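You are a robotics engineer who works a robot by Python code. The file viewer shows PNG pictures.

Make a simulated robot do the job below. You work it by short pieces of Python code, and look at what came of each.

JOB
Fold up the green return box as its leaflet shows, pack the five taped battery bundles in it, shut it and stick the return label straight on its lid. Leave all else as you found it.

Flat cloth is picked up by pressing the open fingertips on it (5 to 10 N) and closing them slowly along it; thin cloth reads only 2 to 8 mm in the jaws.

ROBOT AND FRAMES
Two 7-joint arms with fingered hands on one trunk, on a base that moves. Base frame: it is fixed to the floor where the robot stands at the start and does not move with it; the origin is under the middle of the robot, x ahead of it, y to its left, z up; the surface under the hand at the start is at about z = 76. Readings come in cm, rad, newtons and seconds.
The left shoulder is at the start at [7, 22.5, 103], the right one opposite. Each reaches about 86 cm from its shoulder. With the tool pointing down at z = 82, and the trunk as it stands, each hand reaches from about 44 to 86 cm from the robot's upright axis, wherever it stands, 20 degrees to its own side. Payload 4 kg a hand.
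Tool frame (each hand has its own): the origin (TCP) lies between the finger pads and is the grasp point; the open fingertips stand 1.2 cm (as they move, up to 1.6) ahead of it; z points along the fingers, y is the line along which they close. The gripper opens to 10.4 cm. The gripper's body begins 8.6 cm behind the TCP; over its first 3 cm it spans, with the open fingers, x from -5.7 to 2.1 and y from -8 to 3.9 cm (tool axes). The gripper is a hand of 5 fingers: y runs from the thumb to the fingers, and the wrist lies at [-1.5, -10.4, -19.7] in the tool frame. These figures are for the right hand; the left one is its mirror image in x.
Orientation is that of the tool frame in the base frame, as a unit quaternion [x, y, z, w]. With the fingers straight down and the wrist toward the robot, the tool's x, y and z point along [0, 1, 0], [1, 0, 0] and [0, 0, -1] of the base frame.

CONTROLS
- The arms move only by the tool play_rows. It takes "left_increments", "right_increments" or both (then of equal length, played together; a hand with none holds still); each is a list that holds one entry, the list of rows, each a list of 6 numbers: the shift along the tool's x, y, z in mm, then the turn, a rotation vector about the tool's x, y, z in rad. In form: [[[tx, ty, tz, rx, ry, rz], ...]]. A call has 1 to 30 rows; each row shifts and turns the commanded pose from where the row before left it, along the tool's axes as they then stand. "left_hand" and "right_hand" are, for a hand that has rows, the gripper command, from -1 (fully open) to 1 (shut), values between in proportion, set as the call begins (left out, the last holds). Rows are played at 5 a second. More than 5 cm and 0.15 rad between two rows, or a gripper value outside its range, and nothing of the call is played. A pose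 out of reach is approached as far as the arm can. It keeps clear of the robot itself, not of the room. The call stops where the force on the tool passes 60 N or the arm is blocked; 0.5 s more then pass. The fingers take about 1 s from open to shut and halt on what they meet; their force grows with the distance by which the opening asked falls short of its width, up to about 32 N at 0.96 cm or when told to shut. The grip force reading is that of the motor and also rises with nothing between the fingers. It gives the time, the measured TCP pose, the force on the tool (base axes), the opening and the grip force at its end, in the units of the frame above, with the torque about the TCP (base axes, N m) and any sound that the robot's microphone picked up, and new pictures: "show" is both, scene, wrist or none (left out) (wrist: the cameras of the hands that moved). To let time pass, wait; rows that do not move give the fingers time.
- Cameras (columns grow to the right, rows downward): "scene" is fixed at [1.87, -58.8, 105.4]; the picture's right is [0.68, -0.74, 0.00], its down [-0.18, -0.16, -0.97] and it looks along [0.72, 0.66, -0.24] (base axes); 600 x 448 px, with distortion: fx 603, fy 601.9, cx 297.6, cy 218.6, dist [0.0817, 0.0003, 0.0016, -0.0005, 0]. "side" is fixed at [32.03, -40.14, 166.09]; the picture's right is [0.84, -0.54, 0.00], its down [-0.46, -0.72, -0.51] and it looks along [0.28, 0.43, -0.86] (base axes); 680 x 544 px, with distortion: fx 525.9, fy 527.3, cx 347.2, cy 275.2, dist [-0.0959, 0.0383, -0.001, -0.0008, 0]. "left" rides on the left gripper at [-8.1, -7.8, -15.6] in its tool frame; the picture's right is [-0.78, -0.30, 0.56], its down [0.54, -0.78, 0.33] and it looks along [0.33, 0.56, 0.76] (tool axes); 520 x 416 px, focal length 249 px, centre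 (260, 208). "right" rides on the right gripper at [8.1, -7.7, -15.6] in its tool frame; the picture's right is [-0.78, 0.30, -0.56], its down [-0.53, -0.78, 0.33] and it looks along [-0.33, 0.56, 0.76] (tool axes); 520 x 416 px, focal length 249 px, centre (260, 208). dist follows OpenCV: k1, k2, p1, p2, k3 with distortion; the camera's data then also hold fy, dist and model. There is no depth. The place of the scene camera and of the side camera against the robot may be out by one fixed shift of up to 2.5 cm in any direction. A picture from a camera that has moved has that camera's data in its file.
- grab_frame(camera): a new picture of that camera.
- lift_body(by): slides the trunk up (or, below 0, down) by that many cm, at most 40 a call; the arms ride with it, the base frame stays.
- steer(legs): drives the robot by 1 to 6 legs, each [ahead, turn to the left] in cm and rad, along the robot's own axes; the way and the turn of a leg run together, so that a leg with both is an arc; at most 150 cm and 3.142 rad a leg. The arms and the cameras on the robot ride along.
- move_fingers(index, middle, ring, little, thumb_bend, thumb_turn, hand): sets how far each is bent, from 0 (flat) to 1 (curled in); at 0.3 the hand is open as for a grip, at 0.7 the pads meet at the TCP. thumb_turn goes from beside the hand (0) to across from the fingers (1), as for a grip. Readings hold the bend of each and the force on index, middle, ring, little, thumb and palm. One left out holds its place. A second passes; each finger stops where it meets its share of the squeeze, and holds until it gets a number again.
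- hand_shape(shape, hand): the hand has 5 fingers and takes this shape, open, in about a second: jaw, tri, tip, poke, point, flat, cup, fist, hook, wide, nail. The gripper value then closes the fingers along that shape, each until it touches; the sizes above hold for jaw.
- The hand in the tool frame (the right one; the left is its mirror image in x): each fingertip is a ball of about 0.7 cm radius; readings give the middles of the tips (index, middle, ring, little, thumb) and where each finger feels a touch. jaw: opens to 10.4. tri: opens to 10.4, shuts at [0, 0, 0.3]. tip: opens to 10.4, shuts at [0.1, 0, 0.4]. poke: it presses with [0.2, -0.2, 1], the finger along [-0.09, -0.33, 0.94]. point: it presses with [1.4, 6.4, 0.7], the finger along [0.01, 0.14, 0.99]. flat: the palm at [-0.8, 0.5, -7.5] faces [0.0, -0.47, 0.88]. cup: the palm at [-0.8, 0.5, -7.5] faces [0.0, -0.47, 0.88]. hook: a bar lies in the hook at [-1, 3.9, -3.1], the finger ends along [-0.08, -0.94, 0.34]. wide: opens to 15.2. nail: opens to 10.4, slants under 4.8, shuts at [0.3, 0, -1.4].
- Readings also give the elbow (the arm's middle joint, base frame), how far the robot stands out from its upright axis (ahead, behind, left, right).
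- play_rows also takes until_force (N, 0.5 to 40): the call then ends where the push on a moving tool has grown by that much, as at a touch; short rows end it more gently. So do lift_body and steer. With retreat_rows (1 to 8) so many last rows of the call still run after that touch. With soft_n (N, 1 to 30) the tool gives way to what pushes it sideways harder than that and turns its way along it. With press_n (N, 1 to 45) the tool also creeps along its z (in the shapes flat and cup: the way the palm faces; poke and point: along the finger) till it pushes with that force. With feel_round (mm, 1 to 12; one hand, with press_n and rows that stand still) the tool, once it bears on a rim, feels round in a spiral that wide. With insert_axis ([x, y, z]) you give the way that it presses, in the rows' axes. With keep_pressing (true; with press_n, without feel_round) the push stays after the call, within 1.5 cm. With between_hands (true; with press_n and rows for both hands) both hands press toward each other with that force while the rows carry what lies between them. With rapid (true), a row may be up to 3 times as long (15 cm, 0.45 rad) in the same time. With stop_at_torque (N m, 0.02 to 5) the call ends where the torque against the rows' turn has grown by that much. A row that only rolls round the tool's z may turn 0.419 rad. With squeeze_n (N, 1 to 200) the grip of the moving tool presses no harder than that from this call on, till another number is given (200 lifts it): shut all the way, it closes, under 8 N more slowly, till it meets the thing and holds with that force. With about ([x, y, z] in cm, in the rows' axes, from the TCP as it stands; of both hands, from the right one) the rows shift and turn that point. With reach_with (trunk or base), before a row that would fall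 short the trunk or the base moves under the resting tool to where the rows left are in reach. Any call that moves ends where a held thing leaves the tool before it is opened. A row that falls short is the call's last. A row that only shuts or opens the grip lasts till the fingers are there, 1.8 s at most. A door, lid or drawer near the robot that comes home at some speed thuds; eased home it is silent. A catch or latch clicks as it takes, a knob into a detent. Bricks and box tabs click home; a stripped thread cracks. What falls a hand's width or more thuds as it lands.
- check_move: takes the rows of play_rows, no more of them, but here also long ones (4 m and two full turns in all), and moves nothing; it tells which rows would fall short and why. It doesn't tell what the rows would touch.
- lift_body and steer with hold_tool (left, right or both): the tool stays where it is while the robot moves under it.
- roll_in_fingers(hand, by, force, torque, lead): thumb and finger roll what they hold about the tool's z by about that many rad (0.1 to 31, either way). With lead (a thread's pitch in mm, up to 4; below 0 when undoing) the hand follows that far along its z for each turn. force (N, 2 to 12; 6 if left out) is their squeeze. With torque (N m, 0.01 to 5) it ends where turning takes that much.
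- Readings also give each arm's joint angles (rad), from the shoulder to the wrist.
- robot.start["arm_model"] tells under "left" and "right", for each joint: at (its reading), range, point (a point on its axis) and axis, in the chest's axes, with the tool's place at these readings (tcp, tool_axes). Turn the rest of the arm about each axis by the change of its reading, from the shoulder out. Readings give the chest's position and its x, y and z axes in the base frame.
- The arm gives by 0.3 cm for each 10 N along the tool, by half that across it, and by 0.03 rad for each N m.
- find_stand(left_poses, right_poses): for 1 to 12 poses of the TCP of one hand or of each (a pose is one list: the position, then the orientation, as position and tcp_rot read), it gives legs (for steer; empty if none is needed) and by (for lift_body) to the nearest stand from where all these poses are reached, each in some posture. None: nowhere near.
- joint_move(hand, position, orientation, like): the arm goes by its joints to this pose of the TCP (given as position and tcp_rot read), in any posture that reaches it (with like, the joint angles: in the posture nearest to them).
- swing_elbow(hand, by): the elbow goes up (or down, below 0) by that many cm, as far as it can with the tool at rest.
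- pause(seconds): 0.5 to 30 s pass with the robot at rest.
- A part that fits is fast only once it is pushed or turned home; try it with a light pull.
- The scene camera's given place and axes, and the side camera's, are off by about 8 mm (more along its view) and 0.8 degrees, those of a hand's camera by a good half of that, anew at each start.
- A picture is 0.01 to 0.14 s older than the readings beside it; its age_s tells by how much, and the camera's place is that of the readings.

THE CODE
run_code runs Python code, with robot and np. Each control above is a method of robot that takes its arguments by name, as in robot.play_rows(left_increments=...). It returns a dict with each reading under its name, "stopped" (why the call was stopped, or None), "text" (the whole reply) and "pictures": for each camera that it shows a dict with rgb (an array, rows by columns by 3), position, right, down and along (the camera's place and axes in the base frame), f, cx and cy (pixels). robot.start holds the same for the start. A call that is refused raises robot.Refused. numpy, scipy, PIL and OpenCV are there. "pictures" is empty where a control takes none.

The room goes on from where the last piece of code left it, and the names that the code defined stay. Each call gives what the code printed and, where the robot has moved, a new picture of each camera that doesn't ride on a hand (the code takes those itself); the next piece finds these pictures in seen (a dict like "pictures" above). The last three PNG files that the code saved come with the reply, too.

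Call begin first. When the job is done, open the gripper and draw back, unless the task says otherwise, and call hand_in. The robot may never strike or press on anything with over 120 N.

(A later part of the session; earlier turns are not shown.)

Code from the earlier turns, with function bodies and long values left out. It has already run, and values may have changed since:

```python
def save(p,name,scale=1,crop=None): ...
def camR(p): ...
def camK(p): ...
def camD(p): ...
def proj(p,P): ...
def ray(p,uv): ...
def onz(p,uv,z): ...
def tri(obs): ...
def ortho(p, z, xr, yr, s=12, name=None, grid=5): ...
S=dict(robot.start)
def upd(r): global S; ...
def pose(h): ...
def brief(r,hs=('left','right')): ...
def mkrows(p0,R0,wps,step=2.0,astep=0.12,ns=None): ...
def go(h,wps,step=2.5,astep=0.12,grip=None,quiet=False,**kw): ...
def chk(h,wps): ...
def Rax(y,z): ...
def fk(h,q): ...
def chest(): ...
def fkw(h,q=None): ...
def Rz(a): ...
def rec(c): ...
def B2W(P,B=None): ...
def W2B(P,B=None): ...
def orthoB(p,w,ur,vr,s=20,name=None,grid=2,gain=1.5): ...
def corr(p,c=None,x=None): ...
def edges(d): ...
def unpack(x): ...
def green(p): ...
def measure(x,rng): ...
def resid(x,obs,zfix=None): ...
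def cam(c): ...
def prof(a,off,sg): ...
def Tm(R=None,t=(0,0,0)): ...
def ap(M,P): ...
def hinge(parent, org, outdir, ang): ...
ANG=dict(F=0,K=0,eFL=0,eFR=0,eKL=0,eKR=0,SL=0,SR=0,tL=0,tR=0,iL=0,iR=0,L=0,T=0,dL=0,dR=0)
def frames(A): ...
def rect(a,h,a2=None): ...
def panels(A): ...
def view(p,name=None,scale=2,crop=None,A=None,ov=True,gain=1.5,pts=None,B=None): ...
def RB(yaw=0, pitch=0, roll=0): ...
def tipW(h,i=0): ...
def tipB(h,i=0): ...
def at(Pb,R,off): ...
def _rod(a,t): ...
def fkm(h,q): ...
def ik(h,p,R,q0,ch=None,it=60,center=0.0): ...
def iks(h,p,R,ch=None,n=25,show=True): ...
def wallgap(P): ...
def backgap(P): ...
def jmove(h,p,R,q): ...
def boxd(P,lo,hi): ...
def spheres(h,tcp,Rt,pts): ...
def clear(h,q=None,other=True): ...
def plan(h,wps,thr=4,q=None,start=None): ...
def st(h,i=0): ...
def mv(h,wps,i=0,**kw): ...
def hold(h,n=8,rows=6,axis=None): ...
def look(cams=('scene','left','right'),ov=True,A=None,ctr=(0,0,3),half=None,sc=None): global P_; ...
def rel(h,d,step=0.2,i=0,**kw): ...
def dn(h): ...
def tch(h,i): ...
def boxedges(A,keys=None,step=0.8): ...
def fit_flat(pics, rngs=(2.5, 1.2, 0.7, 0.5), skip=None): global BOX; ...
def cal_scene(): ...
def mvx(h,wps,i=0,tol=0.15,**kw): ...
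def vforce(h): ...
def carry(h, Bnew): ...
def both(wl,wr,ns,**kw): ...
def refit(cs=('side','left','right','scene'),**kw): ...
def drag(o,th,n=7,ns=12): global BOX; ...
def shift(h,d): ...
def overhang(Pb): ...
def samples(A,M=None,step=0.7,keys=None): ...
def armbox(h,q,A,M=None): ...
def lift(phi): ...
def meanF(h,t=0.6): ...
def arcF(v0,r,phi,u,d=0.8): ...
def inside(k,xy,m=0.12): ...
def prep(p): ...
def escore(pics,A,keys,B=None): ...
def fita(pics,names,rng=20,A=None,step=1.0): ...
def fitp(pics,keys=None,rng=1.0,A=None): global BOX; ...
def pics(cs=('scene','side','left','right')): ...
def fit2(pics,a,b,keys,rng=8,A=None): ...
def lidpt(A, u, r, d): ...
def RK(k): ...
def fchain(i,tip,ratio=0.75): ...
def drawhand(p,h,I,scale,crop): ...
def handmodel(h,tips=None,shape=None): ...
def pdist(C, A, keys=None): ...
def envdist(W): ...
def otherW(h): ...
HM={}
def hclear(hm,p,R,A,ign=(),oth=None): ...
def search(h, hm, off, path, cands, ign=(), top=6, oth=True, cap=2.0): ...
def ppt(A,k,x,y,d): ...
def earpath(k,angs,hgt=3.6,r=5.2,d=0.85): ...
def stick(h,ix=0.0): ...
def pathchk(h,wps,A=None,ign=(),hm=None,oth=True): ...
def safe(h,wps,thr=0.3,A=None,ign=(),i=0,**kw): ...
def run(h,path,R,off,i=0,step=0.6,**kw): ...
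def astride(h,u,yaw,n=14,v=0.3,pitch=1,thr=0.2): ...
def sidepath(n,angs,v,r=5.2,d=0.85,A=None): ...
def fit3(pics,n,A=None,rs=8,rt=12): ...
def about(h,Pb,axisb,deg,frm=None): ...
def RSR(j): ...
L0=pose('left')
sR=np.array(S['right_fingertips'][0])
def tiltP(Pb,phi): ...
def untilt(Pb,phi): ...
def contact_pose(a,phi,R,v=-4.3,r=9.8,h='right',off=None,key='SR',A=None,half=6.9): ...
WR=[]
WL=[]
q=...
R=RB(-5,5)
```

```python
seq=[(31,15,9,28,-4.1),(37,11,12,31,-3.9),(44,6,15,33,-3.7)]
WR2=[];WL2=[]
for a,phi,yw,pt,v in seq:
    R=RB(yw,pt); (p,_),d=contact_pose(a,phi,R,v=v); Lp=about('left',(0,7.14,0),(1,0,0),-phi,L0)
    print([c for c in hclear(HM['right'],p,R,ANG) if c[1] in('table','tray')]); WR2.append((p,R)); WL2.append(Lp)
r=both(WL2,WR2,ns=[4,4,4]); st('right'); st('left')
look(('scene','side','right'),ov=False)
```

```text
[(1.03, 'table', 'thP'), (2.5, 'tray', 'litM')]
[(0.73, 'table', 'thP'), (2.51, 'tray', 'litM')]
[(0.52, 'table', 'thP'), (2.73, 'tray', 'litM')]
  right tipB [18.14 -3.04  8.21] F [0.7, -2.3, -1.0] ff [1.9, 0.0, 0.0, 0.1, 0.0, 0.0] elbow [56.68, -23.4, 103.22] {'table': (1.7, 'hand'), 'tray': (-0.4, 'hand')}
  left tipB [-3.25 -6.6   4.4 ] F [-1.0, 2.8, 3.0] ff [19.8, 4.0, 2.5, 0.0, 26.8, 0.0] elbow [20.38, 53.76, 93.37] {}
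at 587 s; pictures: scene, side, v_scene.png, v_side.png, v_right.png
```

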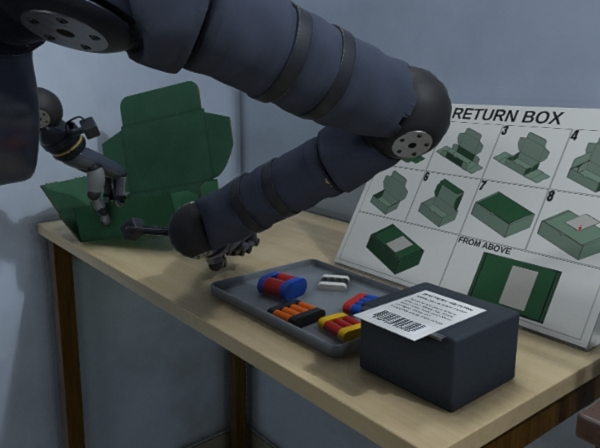

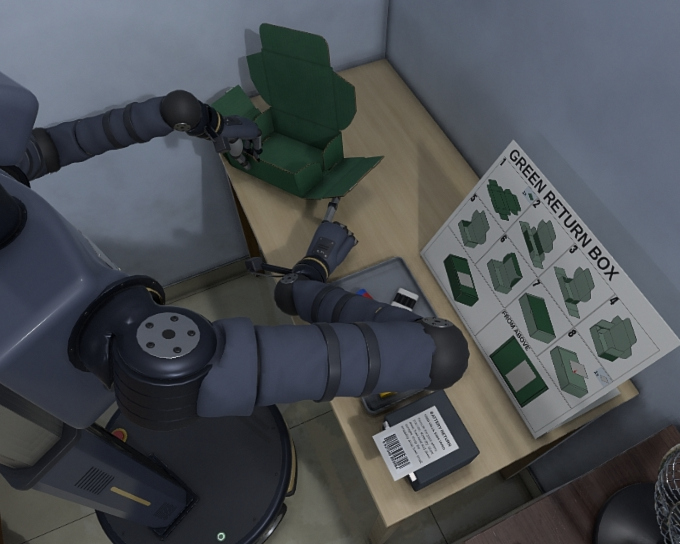

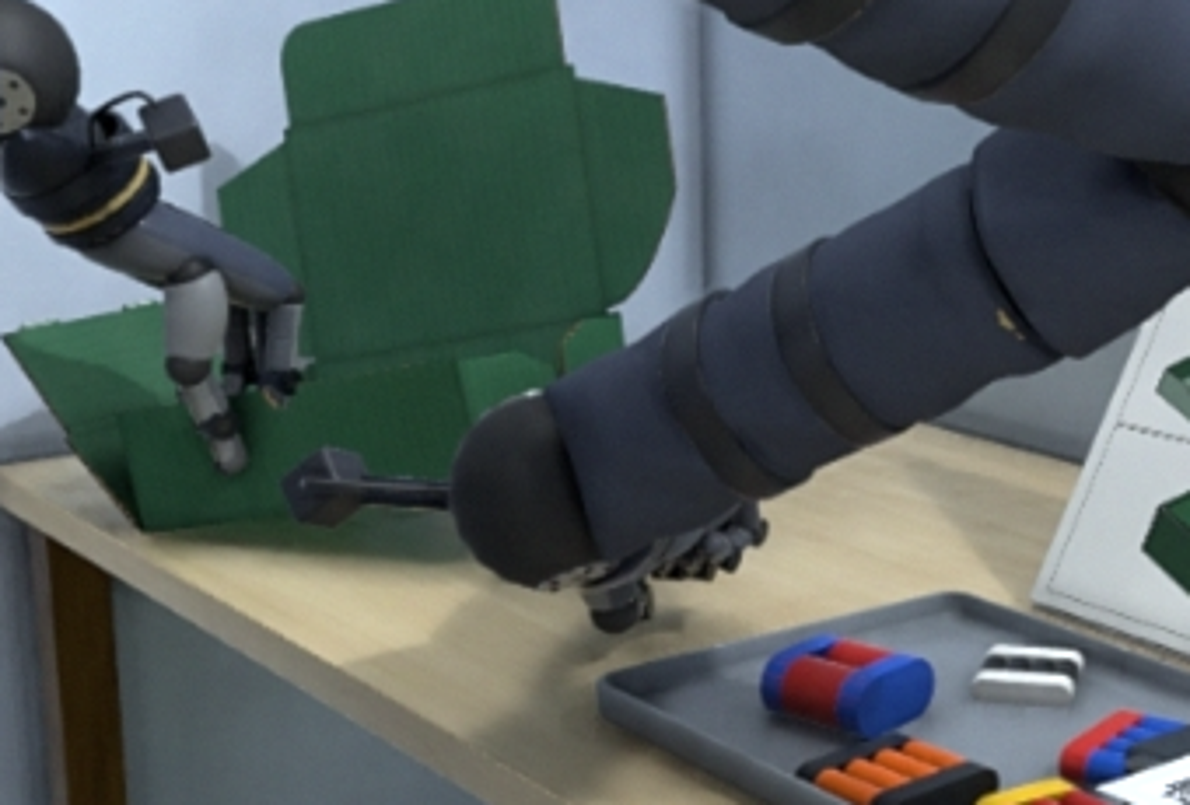

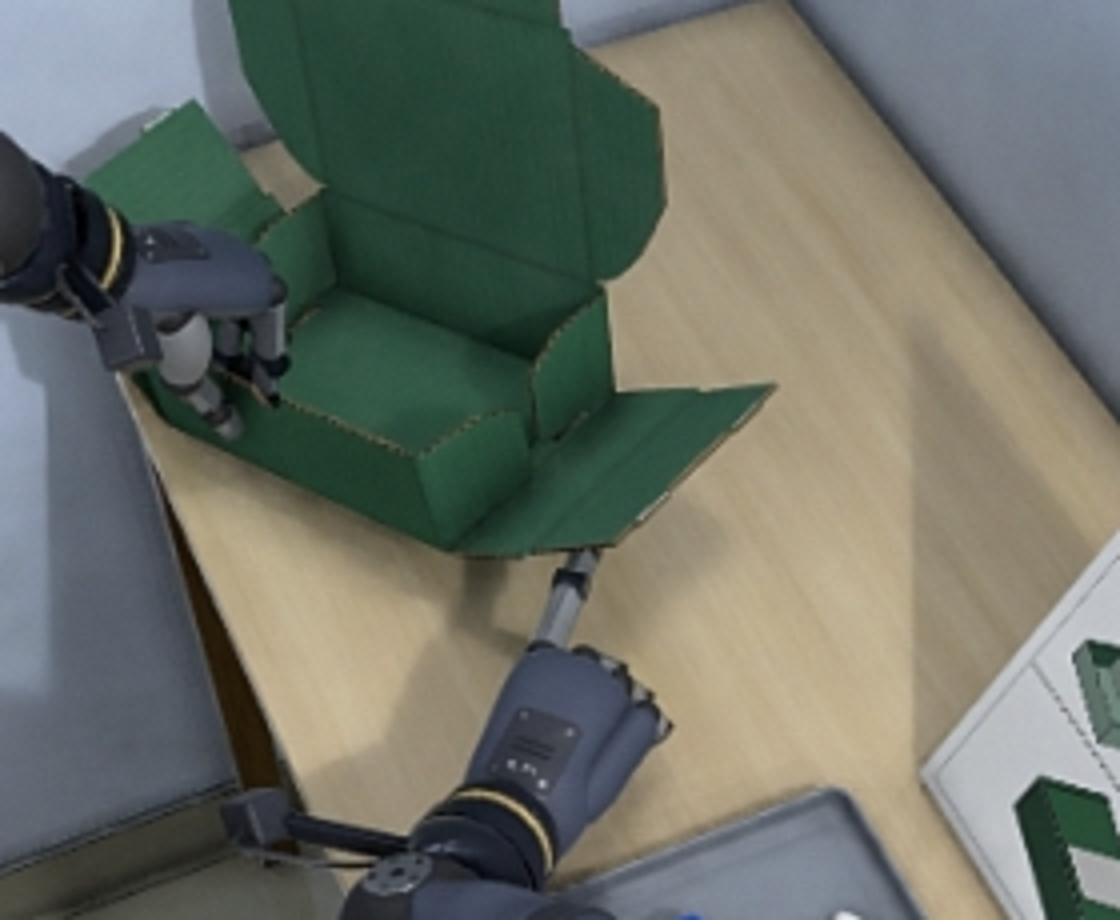

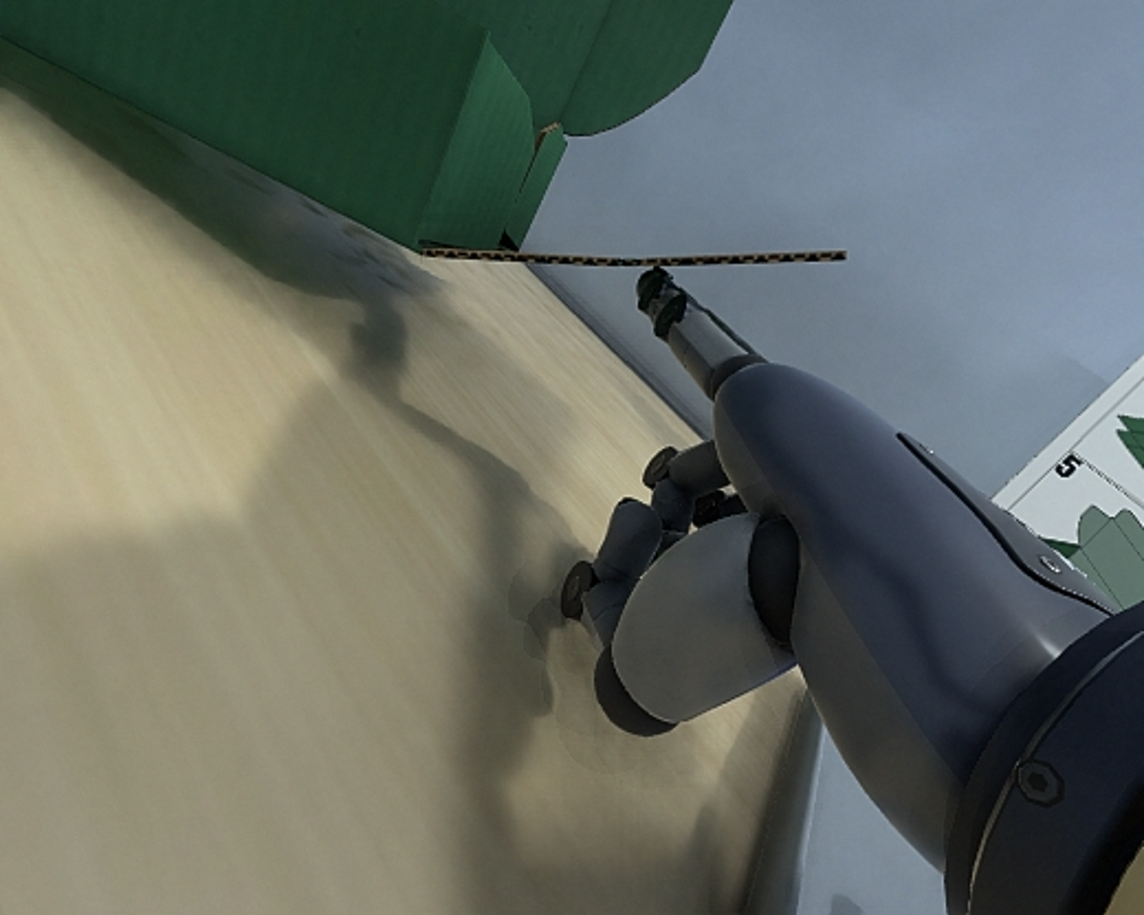

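```python
sd=lambda x,y:(P_['side'],np.array([(x+.5)/4-.5+190,(y+.5)/4-.5+60]))
sc_=lambda x,y:(P_['scene'],np.array([(x+.5)/3.5-.5+40,(y+.5)/3.5-.5+90]))
rc=lambda x,y:(P_['right'],np.array([(x+.5)/2.2-.5,(y+.5)/2.2-.5]))
lc=lambda x,y:(P_['left'],np.array([(x+.5)/2.2-.5,(y+.5)/2.2-.5]))
def TB(*obs):
    X,e=tri(obs); print(np.round(W2B(X),2),e); return W2B(X)
a=TB(rc(422,250),sd(448,551)); b=TB(rc(845,255),sd(618,545)); c=TB(rc(488,32),sd(418,459),sc_(458,362))
d=TB(sc_(140,530),sd(165,422))
e=TB(sc_(618,314),sd(603,285),rc(563,135))
print(S['right_fingertips'][0],tipB('right'),S['right_touch'])
```

```text
[11.46 -6.87  4.66] [array([-0.1, -0.2]), array([0.1, 0. ])]
[22.34 -6.27 12.91] [array([0.4, 1.4]), array([-0.3, -0.4])]
[ 9.96 -6.96 10.88] [array([1.1, 1.8]), array([-0.5, -0.2]), array([0., 0.])]
[-10.51  -7.36   0.21] [array([0.7, 0.1]), array([-0.5, -0.1])]
[ 9.56  8.37 10.99] [array([-0.6, -0.3]), array([-0.2, -0.3]), array([0.6, 1.8])]
[2.18, 10.19, -3.3] [18.14 -3.04  8.21] [[2.79, 10.88, -3.52], None, None, None, None]
at 587 s; pictures: none, as the robot has not moved
```

```python
mv('left',[about('left',(0,7.14,0),(1,0,0),-a,L0) for a in (4,2,0)],step=0.3)
st('right'); look(('scene','side','right'),ov=True,A=dict(ANG,SR=52))
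```

```text
left tipB [-2.8  -7.12  2.86] F [-0.4, -1.3, 4.5] ff [18.0, 6.3, 2.7, 0.0, 26.9, 0.1] elbow [18.04, 53.67, 92.48] {}
  right tipB [19.47 -2.5   8.  ] F [0.4, -1.1, -0.3] ff [1.3, 0.0, 0.0, 0.0, 0.0, 0.0] elbow [56.79, -23.69, 103.21] {'table': (1.9, 'hand'), 'tray': (-0.2, 'hand')}
at 590 s; pictures: scene, side, v_scene.png, v_side.png, v_right.png
```

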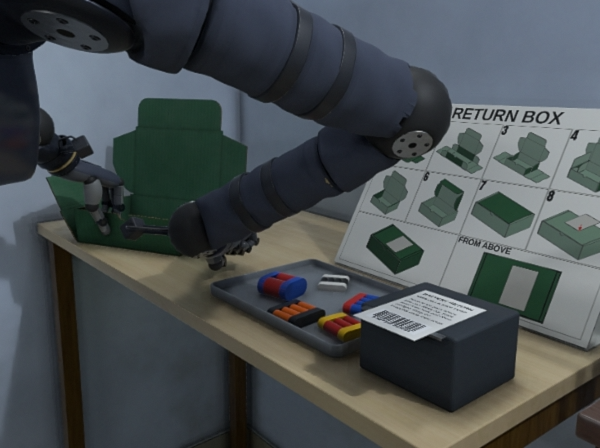

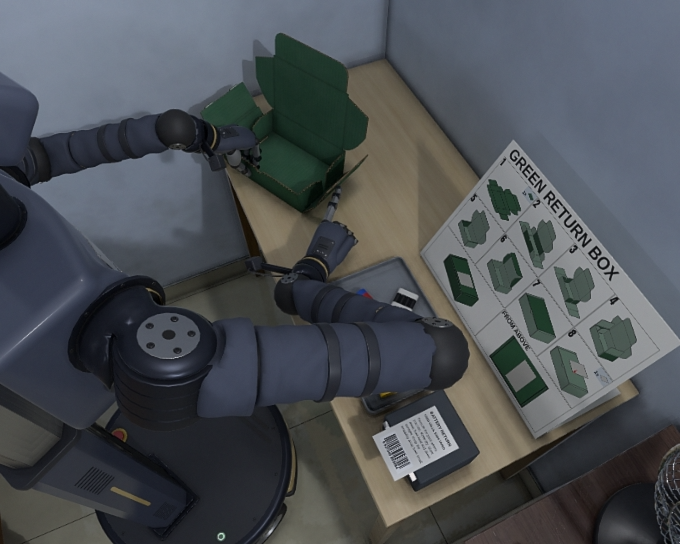

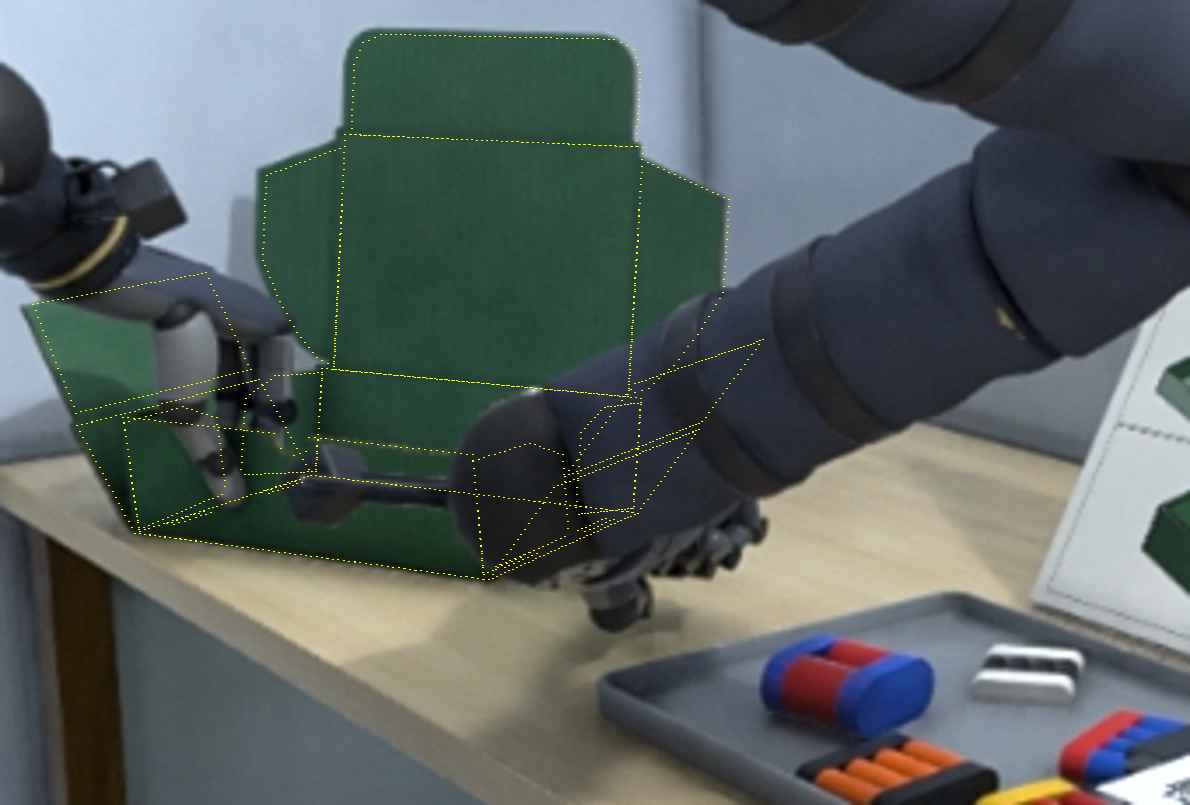

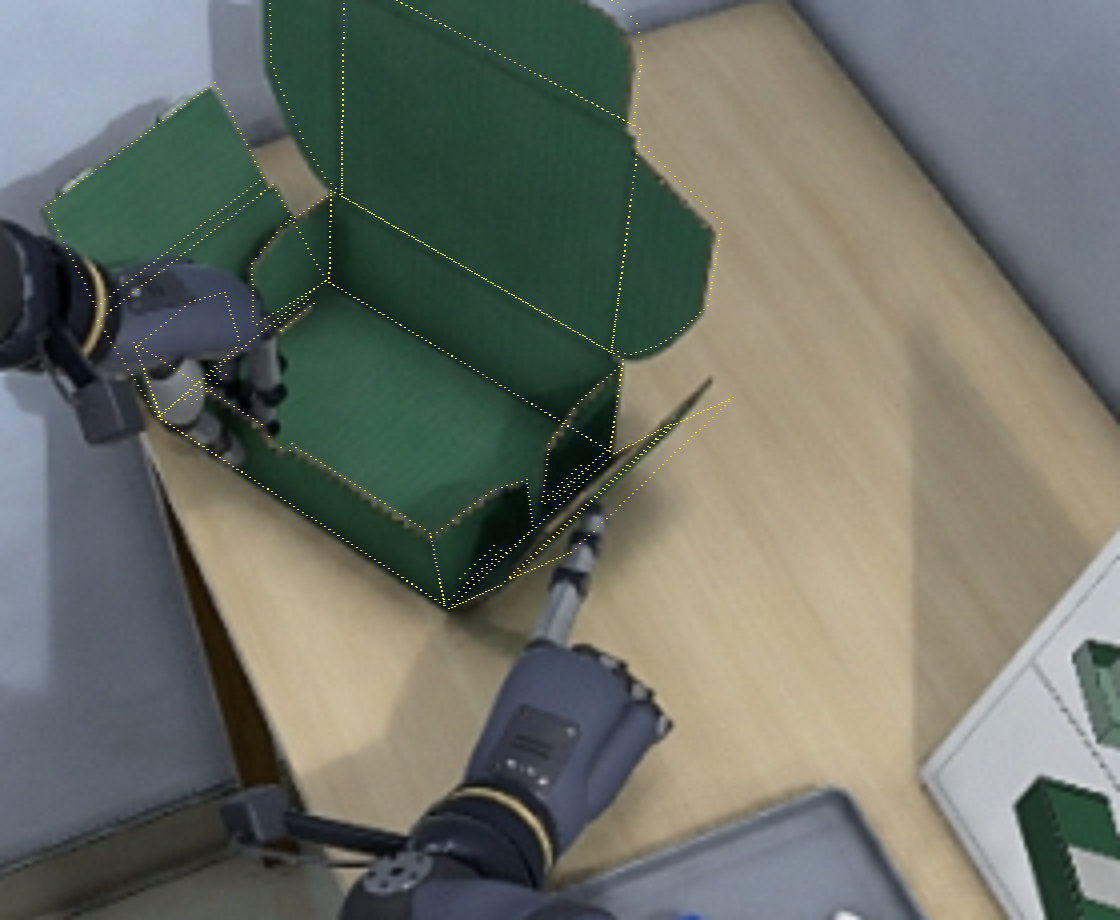

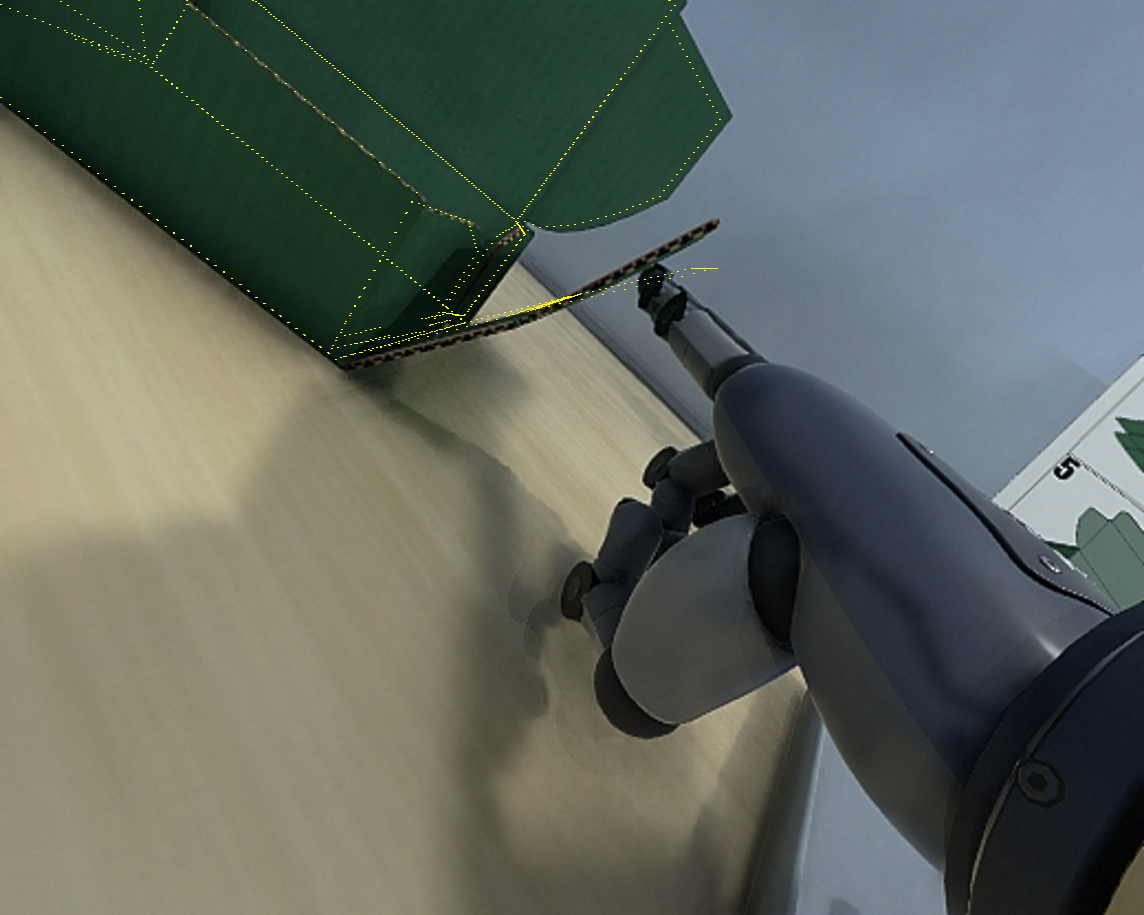

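```python
sR=np.array(S['right_fingertips'][0]); print(sR); HM['right']=handmodel('right',shape='poke'); HM['left']=handmodel('left')
def rollpt(n,a,phi,v,r=4.3,d=0.85,A=None,sh=0.5):
    A=dict(A or ANG); A['S'+n]=a; A['t'+n]=phi*sh; A['i'+n]=phi*(1-sh); s=1 if n=='R' else -1
    return ppt(A,'i'+n,-s*v,r,d),A
path=[rollpt('R',a,ph,-2.5) for a,ph in ((50,14),(62,16),(75,18),(85,20),(91,30),(91,50),(91,70),(91,90),(89,105),(86,120))]
for P,A in path: print(np.round(P,1),end=' ')
print()
ign=[('iR','ixD'),('iR','ixM')]
out=search('right',HM['right'],sR,path[3:],[(y,p,r) for y in (15,25,35,45,60,75) for p in (-10,0,10,20,33) for r in (0,)],ign=ign,top=10)
```

```text
[ 0.69 10.12 -2.97]
[18.5 -2.5  9. ] [16.3 -2.5 10.4] [13.7 -2.5 11.3] [11.5 -2.5 11.5] [ 9.5 -2.5 11.3] [ 8.1 -2.5 10.5] [ 7.  -2.5  9.2] [ 6.4 -2.5  7.7] [ 6.5 -2.5  6.7] [ 6.9 -2.5  5.7] 
   ((45, -10, 0), (0.84, 'SR', 'midP'), 0.51, 0.0, 16.3)
   ((45, 0, 0), (0.75, 'SR', 'midP'), 0.47, 0.0, 13.2)
   ((15, 10, 0), (0.62, 'F', 'ixP'), 0.41, 0.0, 7.8)
   ((45, 10, 0), (0.4, 'iR', 'ixP'), 0.49, 0.0, 10.6)
   ((25, -10, 0), (0.29, 'other', 'cam'), 0.54, 0.0, 16.3)
   ((35, -10, 0), (0.2, 'SR', 'midP'), 0.58, 0.0, 15.9)
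   ((25, 0, 0), (0.17, 'F', 'midP'), 0.45, 0.0, 11.9)
   ((35, 0, 0), (0.11, 'SR', 'midP'), 0.49, 0.0, 12.0)
   ((75, 0, 0), (0.75, 'iR', 'ixP'), 0.05, 0.0, 18.0)
   ((25, 10, 0), (0.02, 'F', 'midP'), 0.41, 0.0, 7.2)
at 590 s; pictures: none, as the robot has not moved
```

```python
ori=[(15,33),(20,30),(26,26),(32,21),(37,17),(41,13),(43,10),(45,7),(45,4),(45,0)]
o=otherW('right'); W5=[]
for (P,A),c in zip(path,ori):
    R=RB(*c); w=at(P,R,sR); W5.append(w); print(np.round(P,1),hclear(HM['right'],*w,A,ign[:1],o)[:4])
mv('right',W5[1:4],step=0.5); st('left')
look(('scene','side','right'),ov=True,A=path[3][1])
```

```text
[18.5 -2.5  9. ] [(0.23, 'iR', 'ixM'), (1.58, 'table', 'thP'), (3.59, 'tR', 'ixD'), (4.1, 'tray', 'litM')]
[16.3 -2.5 10.4] [(0.43, 'iR', 'ixM'), (3.47, 'table', 'thP'), (3.59, 'tR', 'ixD'), (4.27, 'SR', 'ixD')]
[13.7 -2.5 11.3] [(0.68, 'iR', 'ixM'), (3.59, 'tR', 'ixD'), (4.27, 'SR', 'ixD'), (4.85, 'eFR', 'ixD')]
[11.5 -2.5 11.5] [(0.91, 'iR', 'ixM'), (3.59, 'tR', 'ixD'), (4.27, 'SR', 'ixD'), (4.62, 'eFR', 'ixD')]
[ 9.5 -2.5 11.3] [(1.11, 'iR', 'ixM'), (3.59, 'tR', 'ixD'), (3.74, 'SR', 'midP'), (3.94, 'F', 'midP')]
[ 8.1 -2.5 10.5] [(1.2, 'iR', 'ixM'), (2.69, 'tR', 'midP'), (2.73, 'SR', 'midP'), (2.97, 'F', 'midP')]
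[ 7.  -2.5  9.2] [(1.11, 'iR', 'ixM'), (1.54, 'SR', 'midP'), (1.54, 'tR', 'midP'), (1.82, 'eFR', 'midP')]
[ 6.4 -2.5  7.7] [(0.8, 'SR', 'midP'), (0.8, 'tR', 'midP'), (0.9, 'iR', 'ixM'), (0.93, 'eFR', 'midP')]
[ 6.5 -2.5  6.7] [(0.73, 'SR', 'midP'), (0.73, 'iR', 'ixM'), (0.8, 'tR', 'midP'), (1.03, 'eFR', 'midP')]
[ 6.9 -2.5  5.7] [(0.58, 'iR', 'ixM'), (0.75, 'SR', 'midP'), (0.75, 'tR', 'midP'), (1.46, 'eFR', 'midP')]
  right tipB [11.17 -3.83  9.79] F [0.8, -1.9, 0.5] ff [2.1, 0.0, 0.0, 0.1, 0.1, 0.1] elbow [58.93, -21.71, 110.76] {}
  left tipB [-2.83 -6.98  2.9 ] F [-0.7, 0.3, 4.9] ff [19.3, 4.5, 3.1, 0.0, 27.3, 0.0] elbow [17.98, 53.4, 92.38] {}
at 596 s; pictures: scene, side, v_scene.png, v_side.png, v_right.png
```

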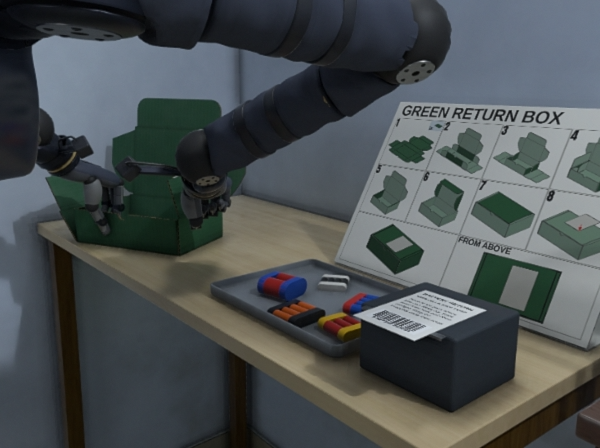

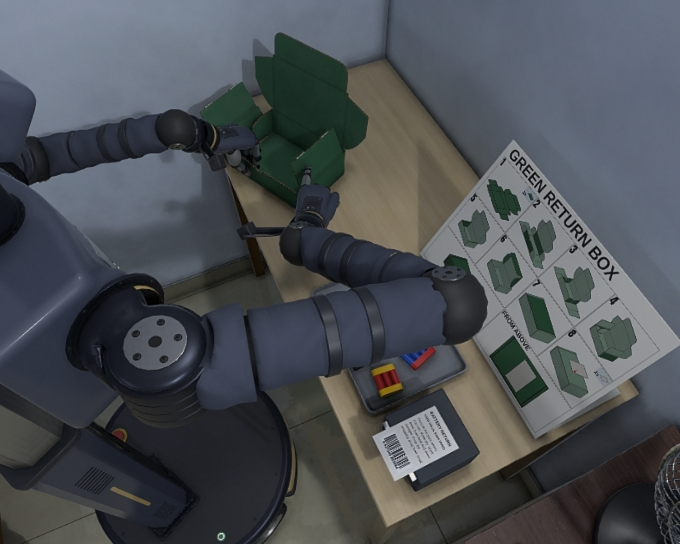

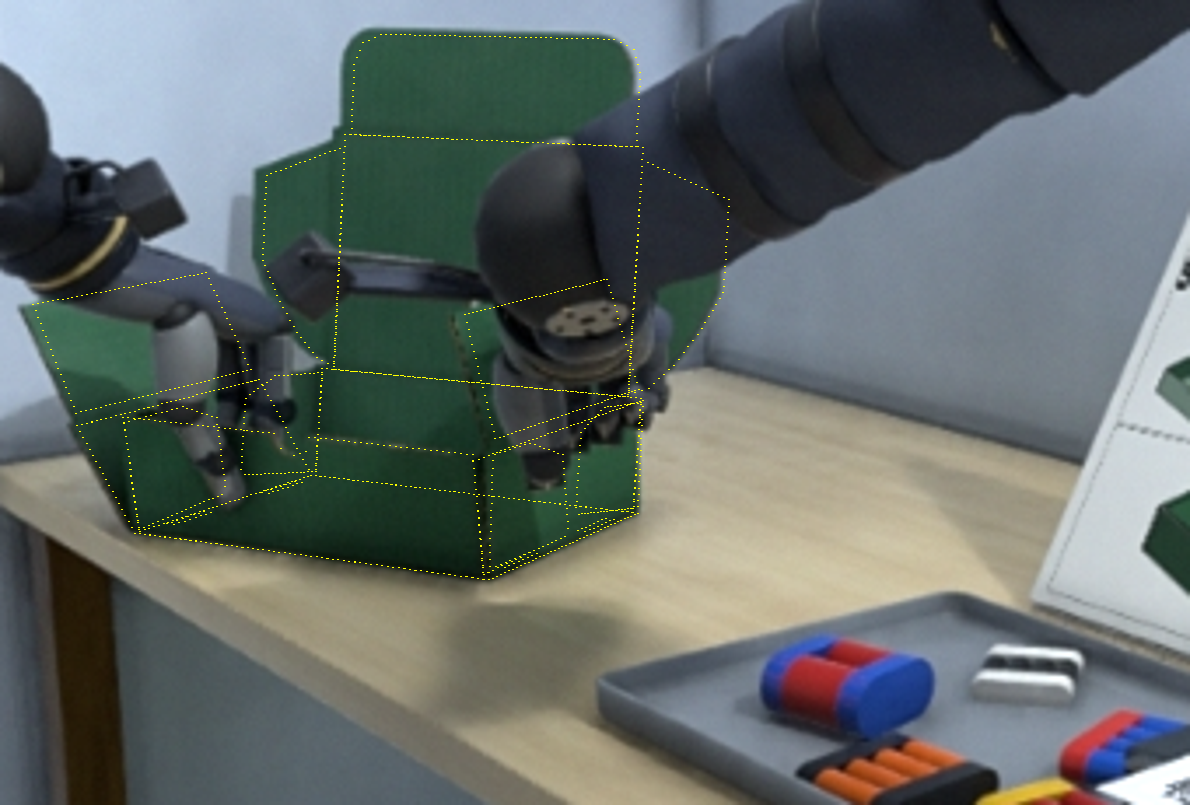

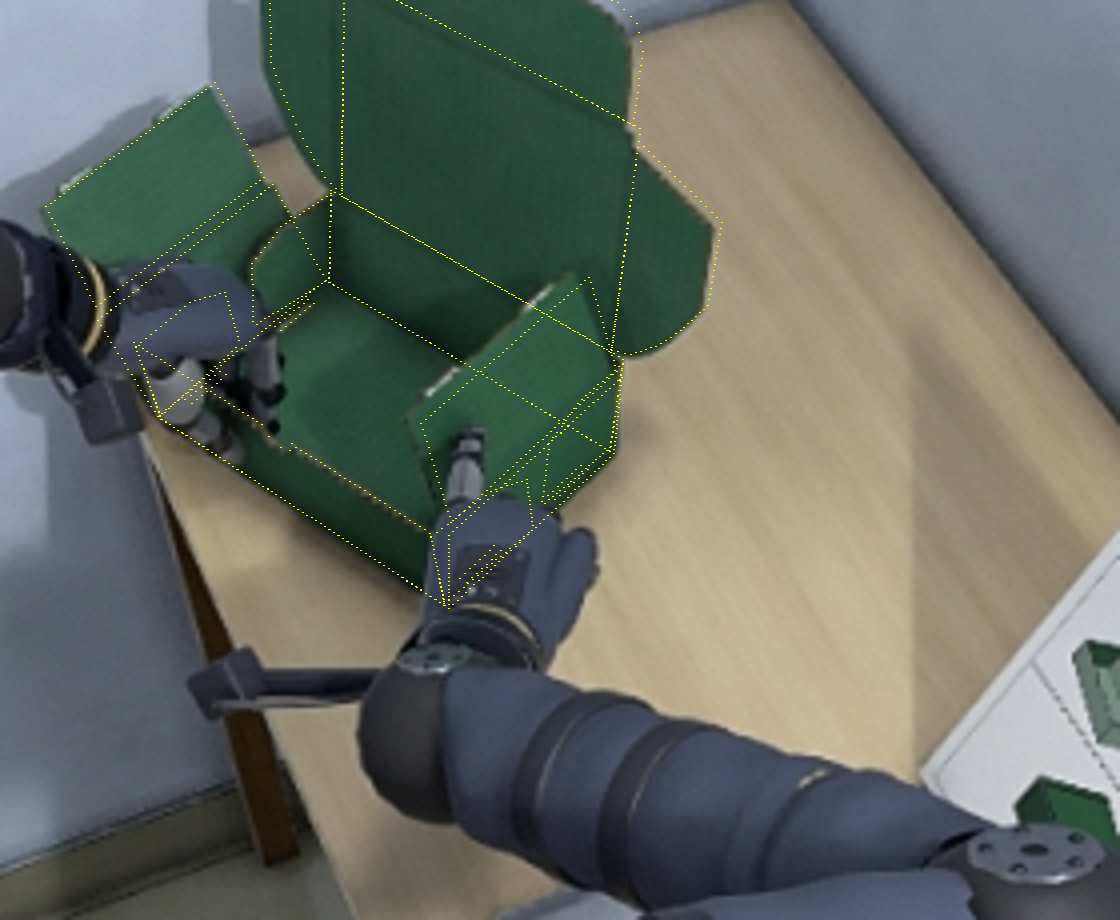

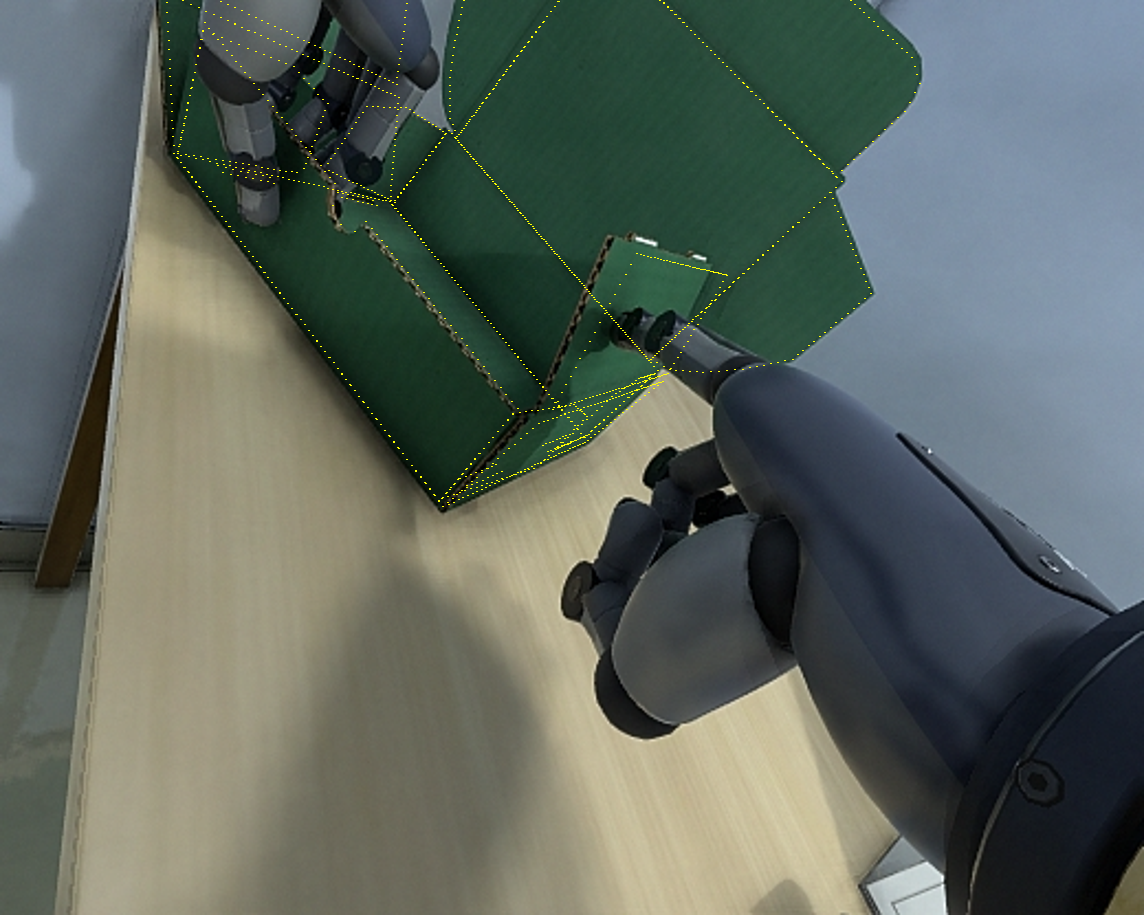

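```python
path=[rollpt('R',a,ph,-1.8,r=5.0,d=0.6) for a,ph in ((88,22),(91,35),(91,50),(91,65),(91,80))]
ori=[(34,20),(38,16),(41,13),(43,10),(45,7)]
W5=[at(P,RB(*c),sR) for (P,A),c in zip(path,ori)]
o=otherW('right')
for w,(P,A) in zip(W5,path): print(np.round(P,1),hclear(HM['right'],*w,A,ign,o)[:3])
mv('right',W5,step=0.5,until_force=6); st('left'); print(S['right_fingertips'][0])
look(('scene','side','right'),ov=True,A=path[-1][1])
```

```text
[10.3 -1.8 12.1] [(2.09, 'iR', 'ixP'), (3.8, 'tR', 'midP'), (4.04, 'SR', 'midP')]
[ 8.5 -1.8 11.5] [(2.39, 'iR', 'ixP'), (3.03, 'tR', 'midP'), (3.25, 'SR', 'midP')]
[ 7.4 -1.8 10.7] [(2.19, 'iR', 'midP'), (2.19, 'tR', 'midP'), (2.34, 'SR', 'midP')]
[ 6.5 -1.8  9.6] [(1.33, 'tR', 'midP'), (1.34, 'iR', 'midP'), (1.38, 'SR', 'midP')]
[ 5.9 -1.8  8.4] [(0.52, 'SR', 'midP'), (0.52, 'tR', 'midP'), (0.74, 'eFR', 'midP')]
  right tipB [ 5.58 -1.62  8.68] F [-0.7, -1.2, 1.0] ff [1.1, 0.1, 0.0, 0.1, 0.0, 0.0] elbow [60.42, -13.89, 117.56] {}
  left tipB [-2.85 -6.99  2.89] F [-0.5, 1.1, 5.0] ff [20.3, 4.5, 2.3, 0.0, 26.8, 0.0] elbow [17.98, 53.4, 92.38] {}
[0.41, 10.35, -3.54]
at 599 s; pictures: scene, side, v_scene.png, v_side.png, v_right.png
```

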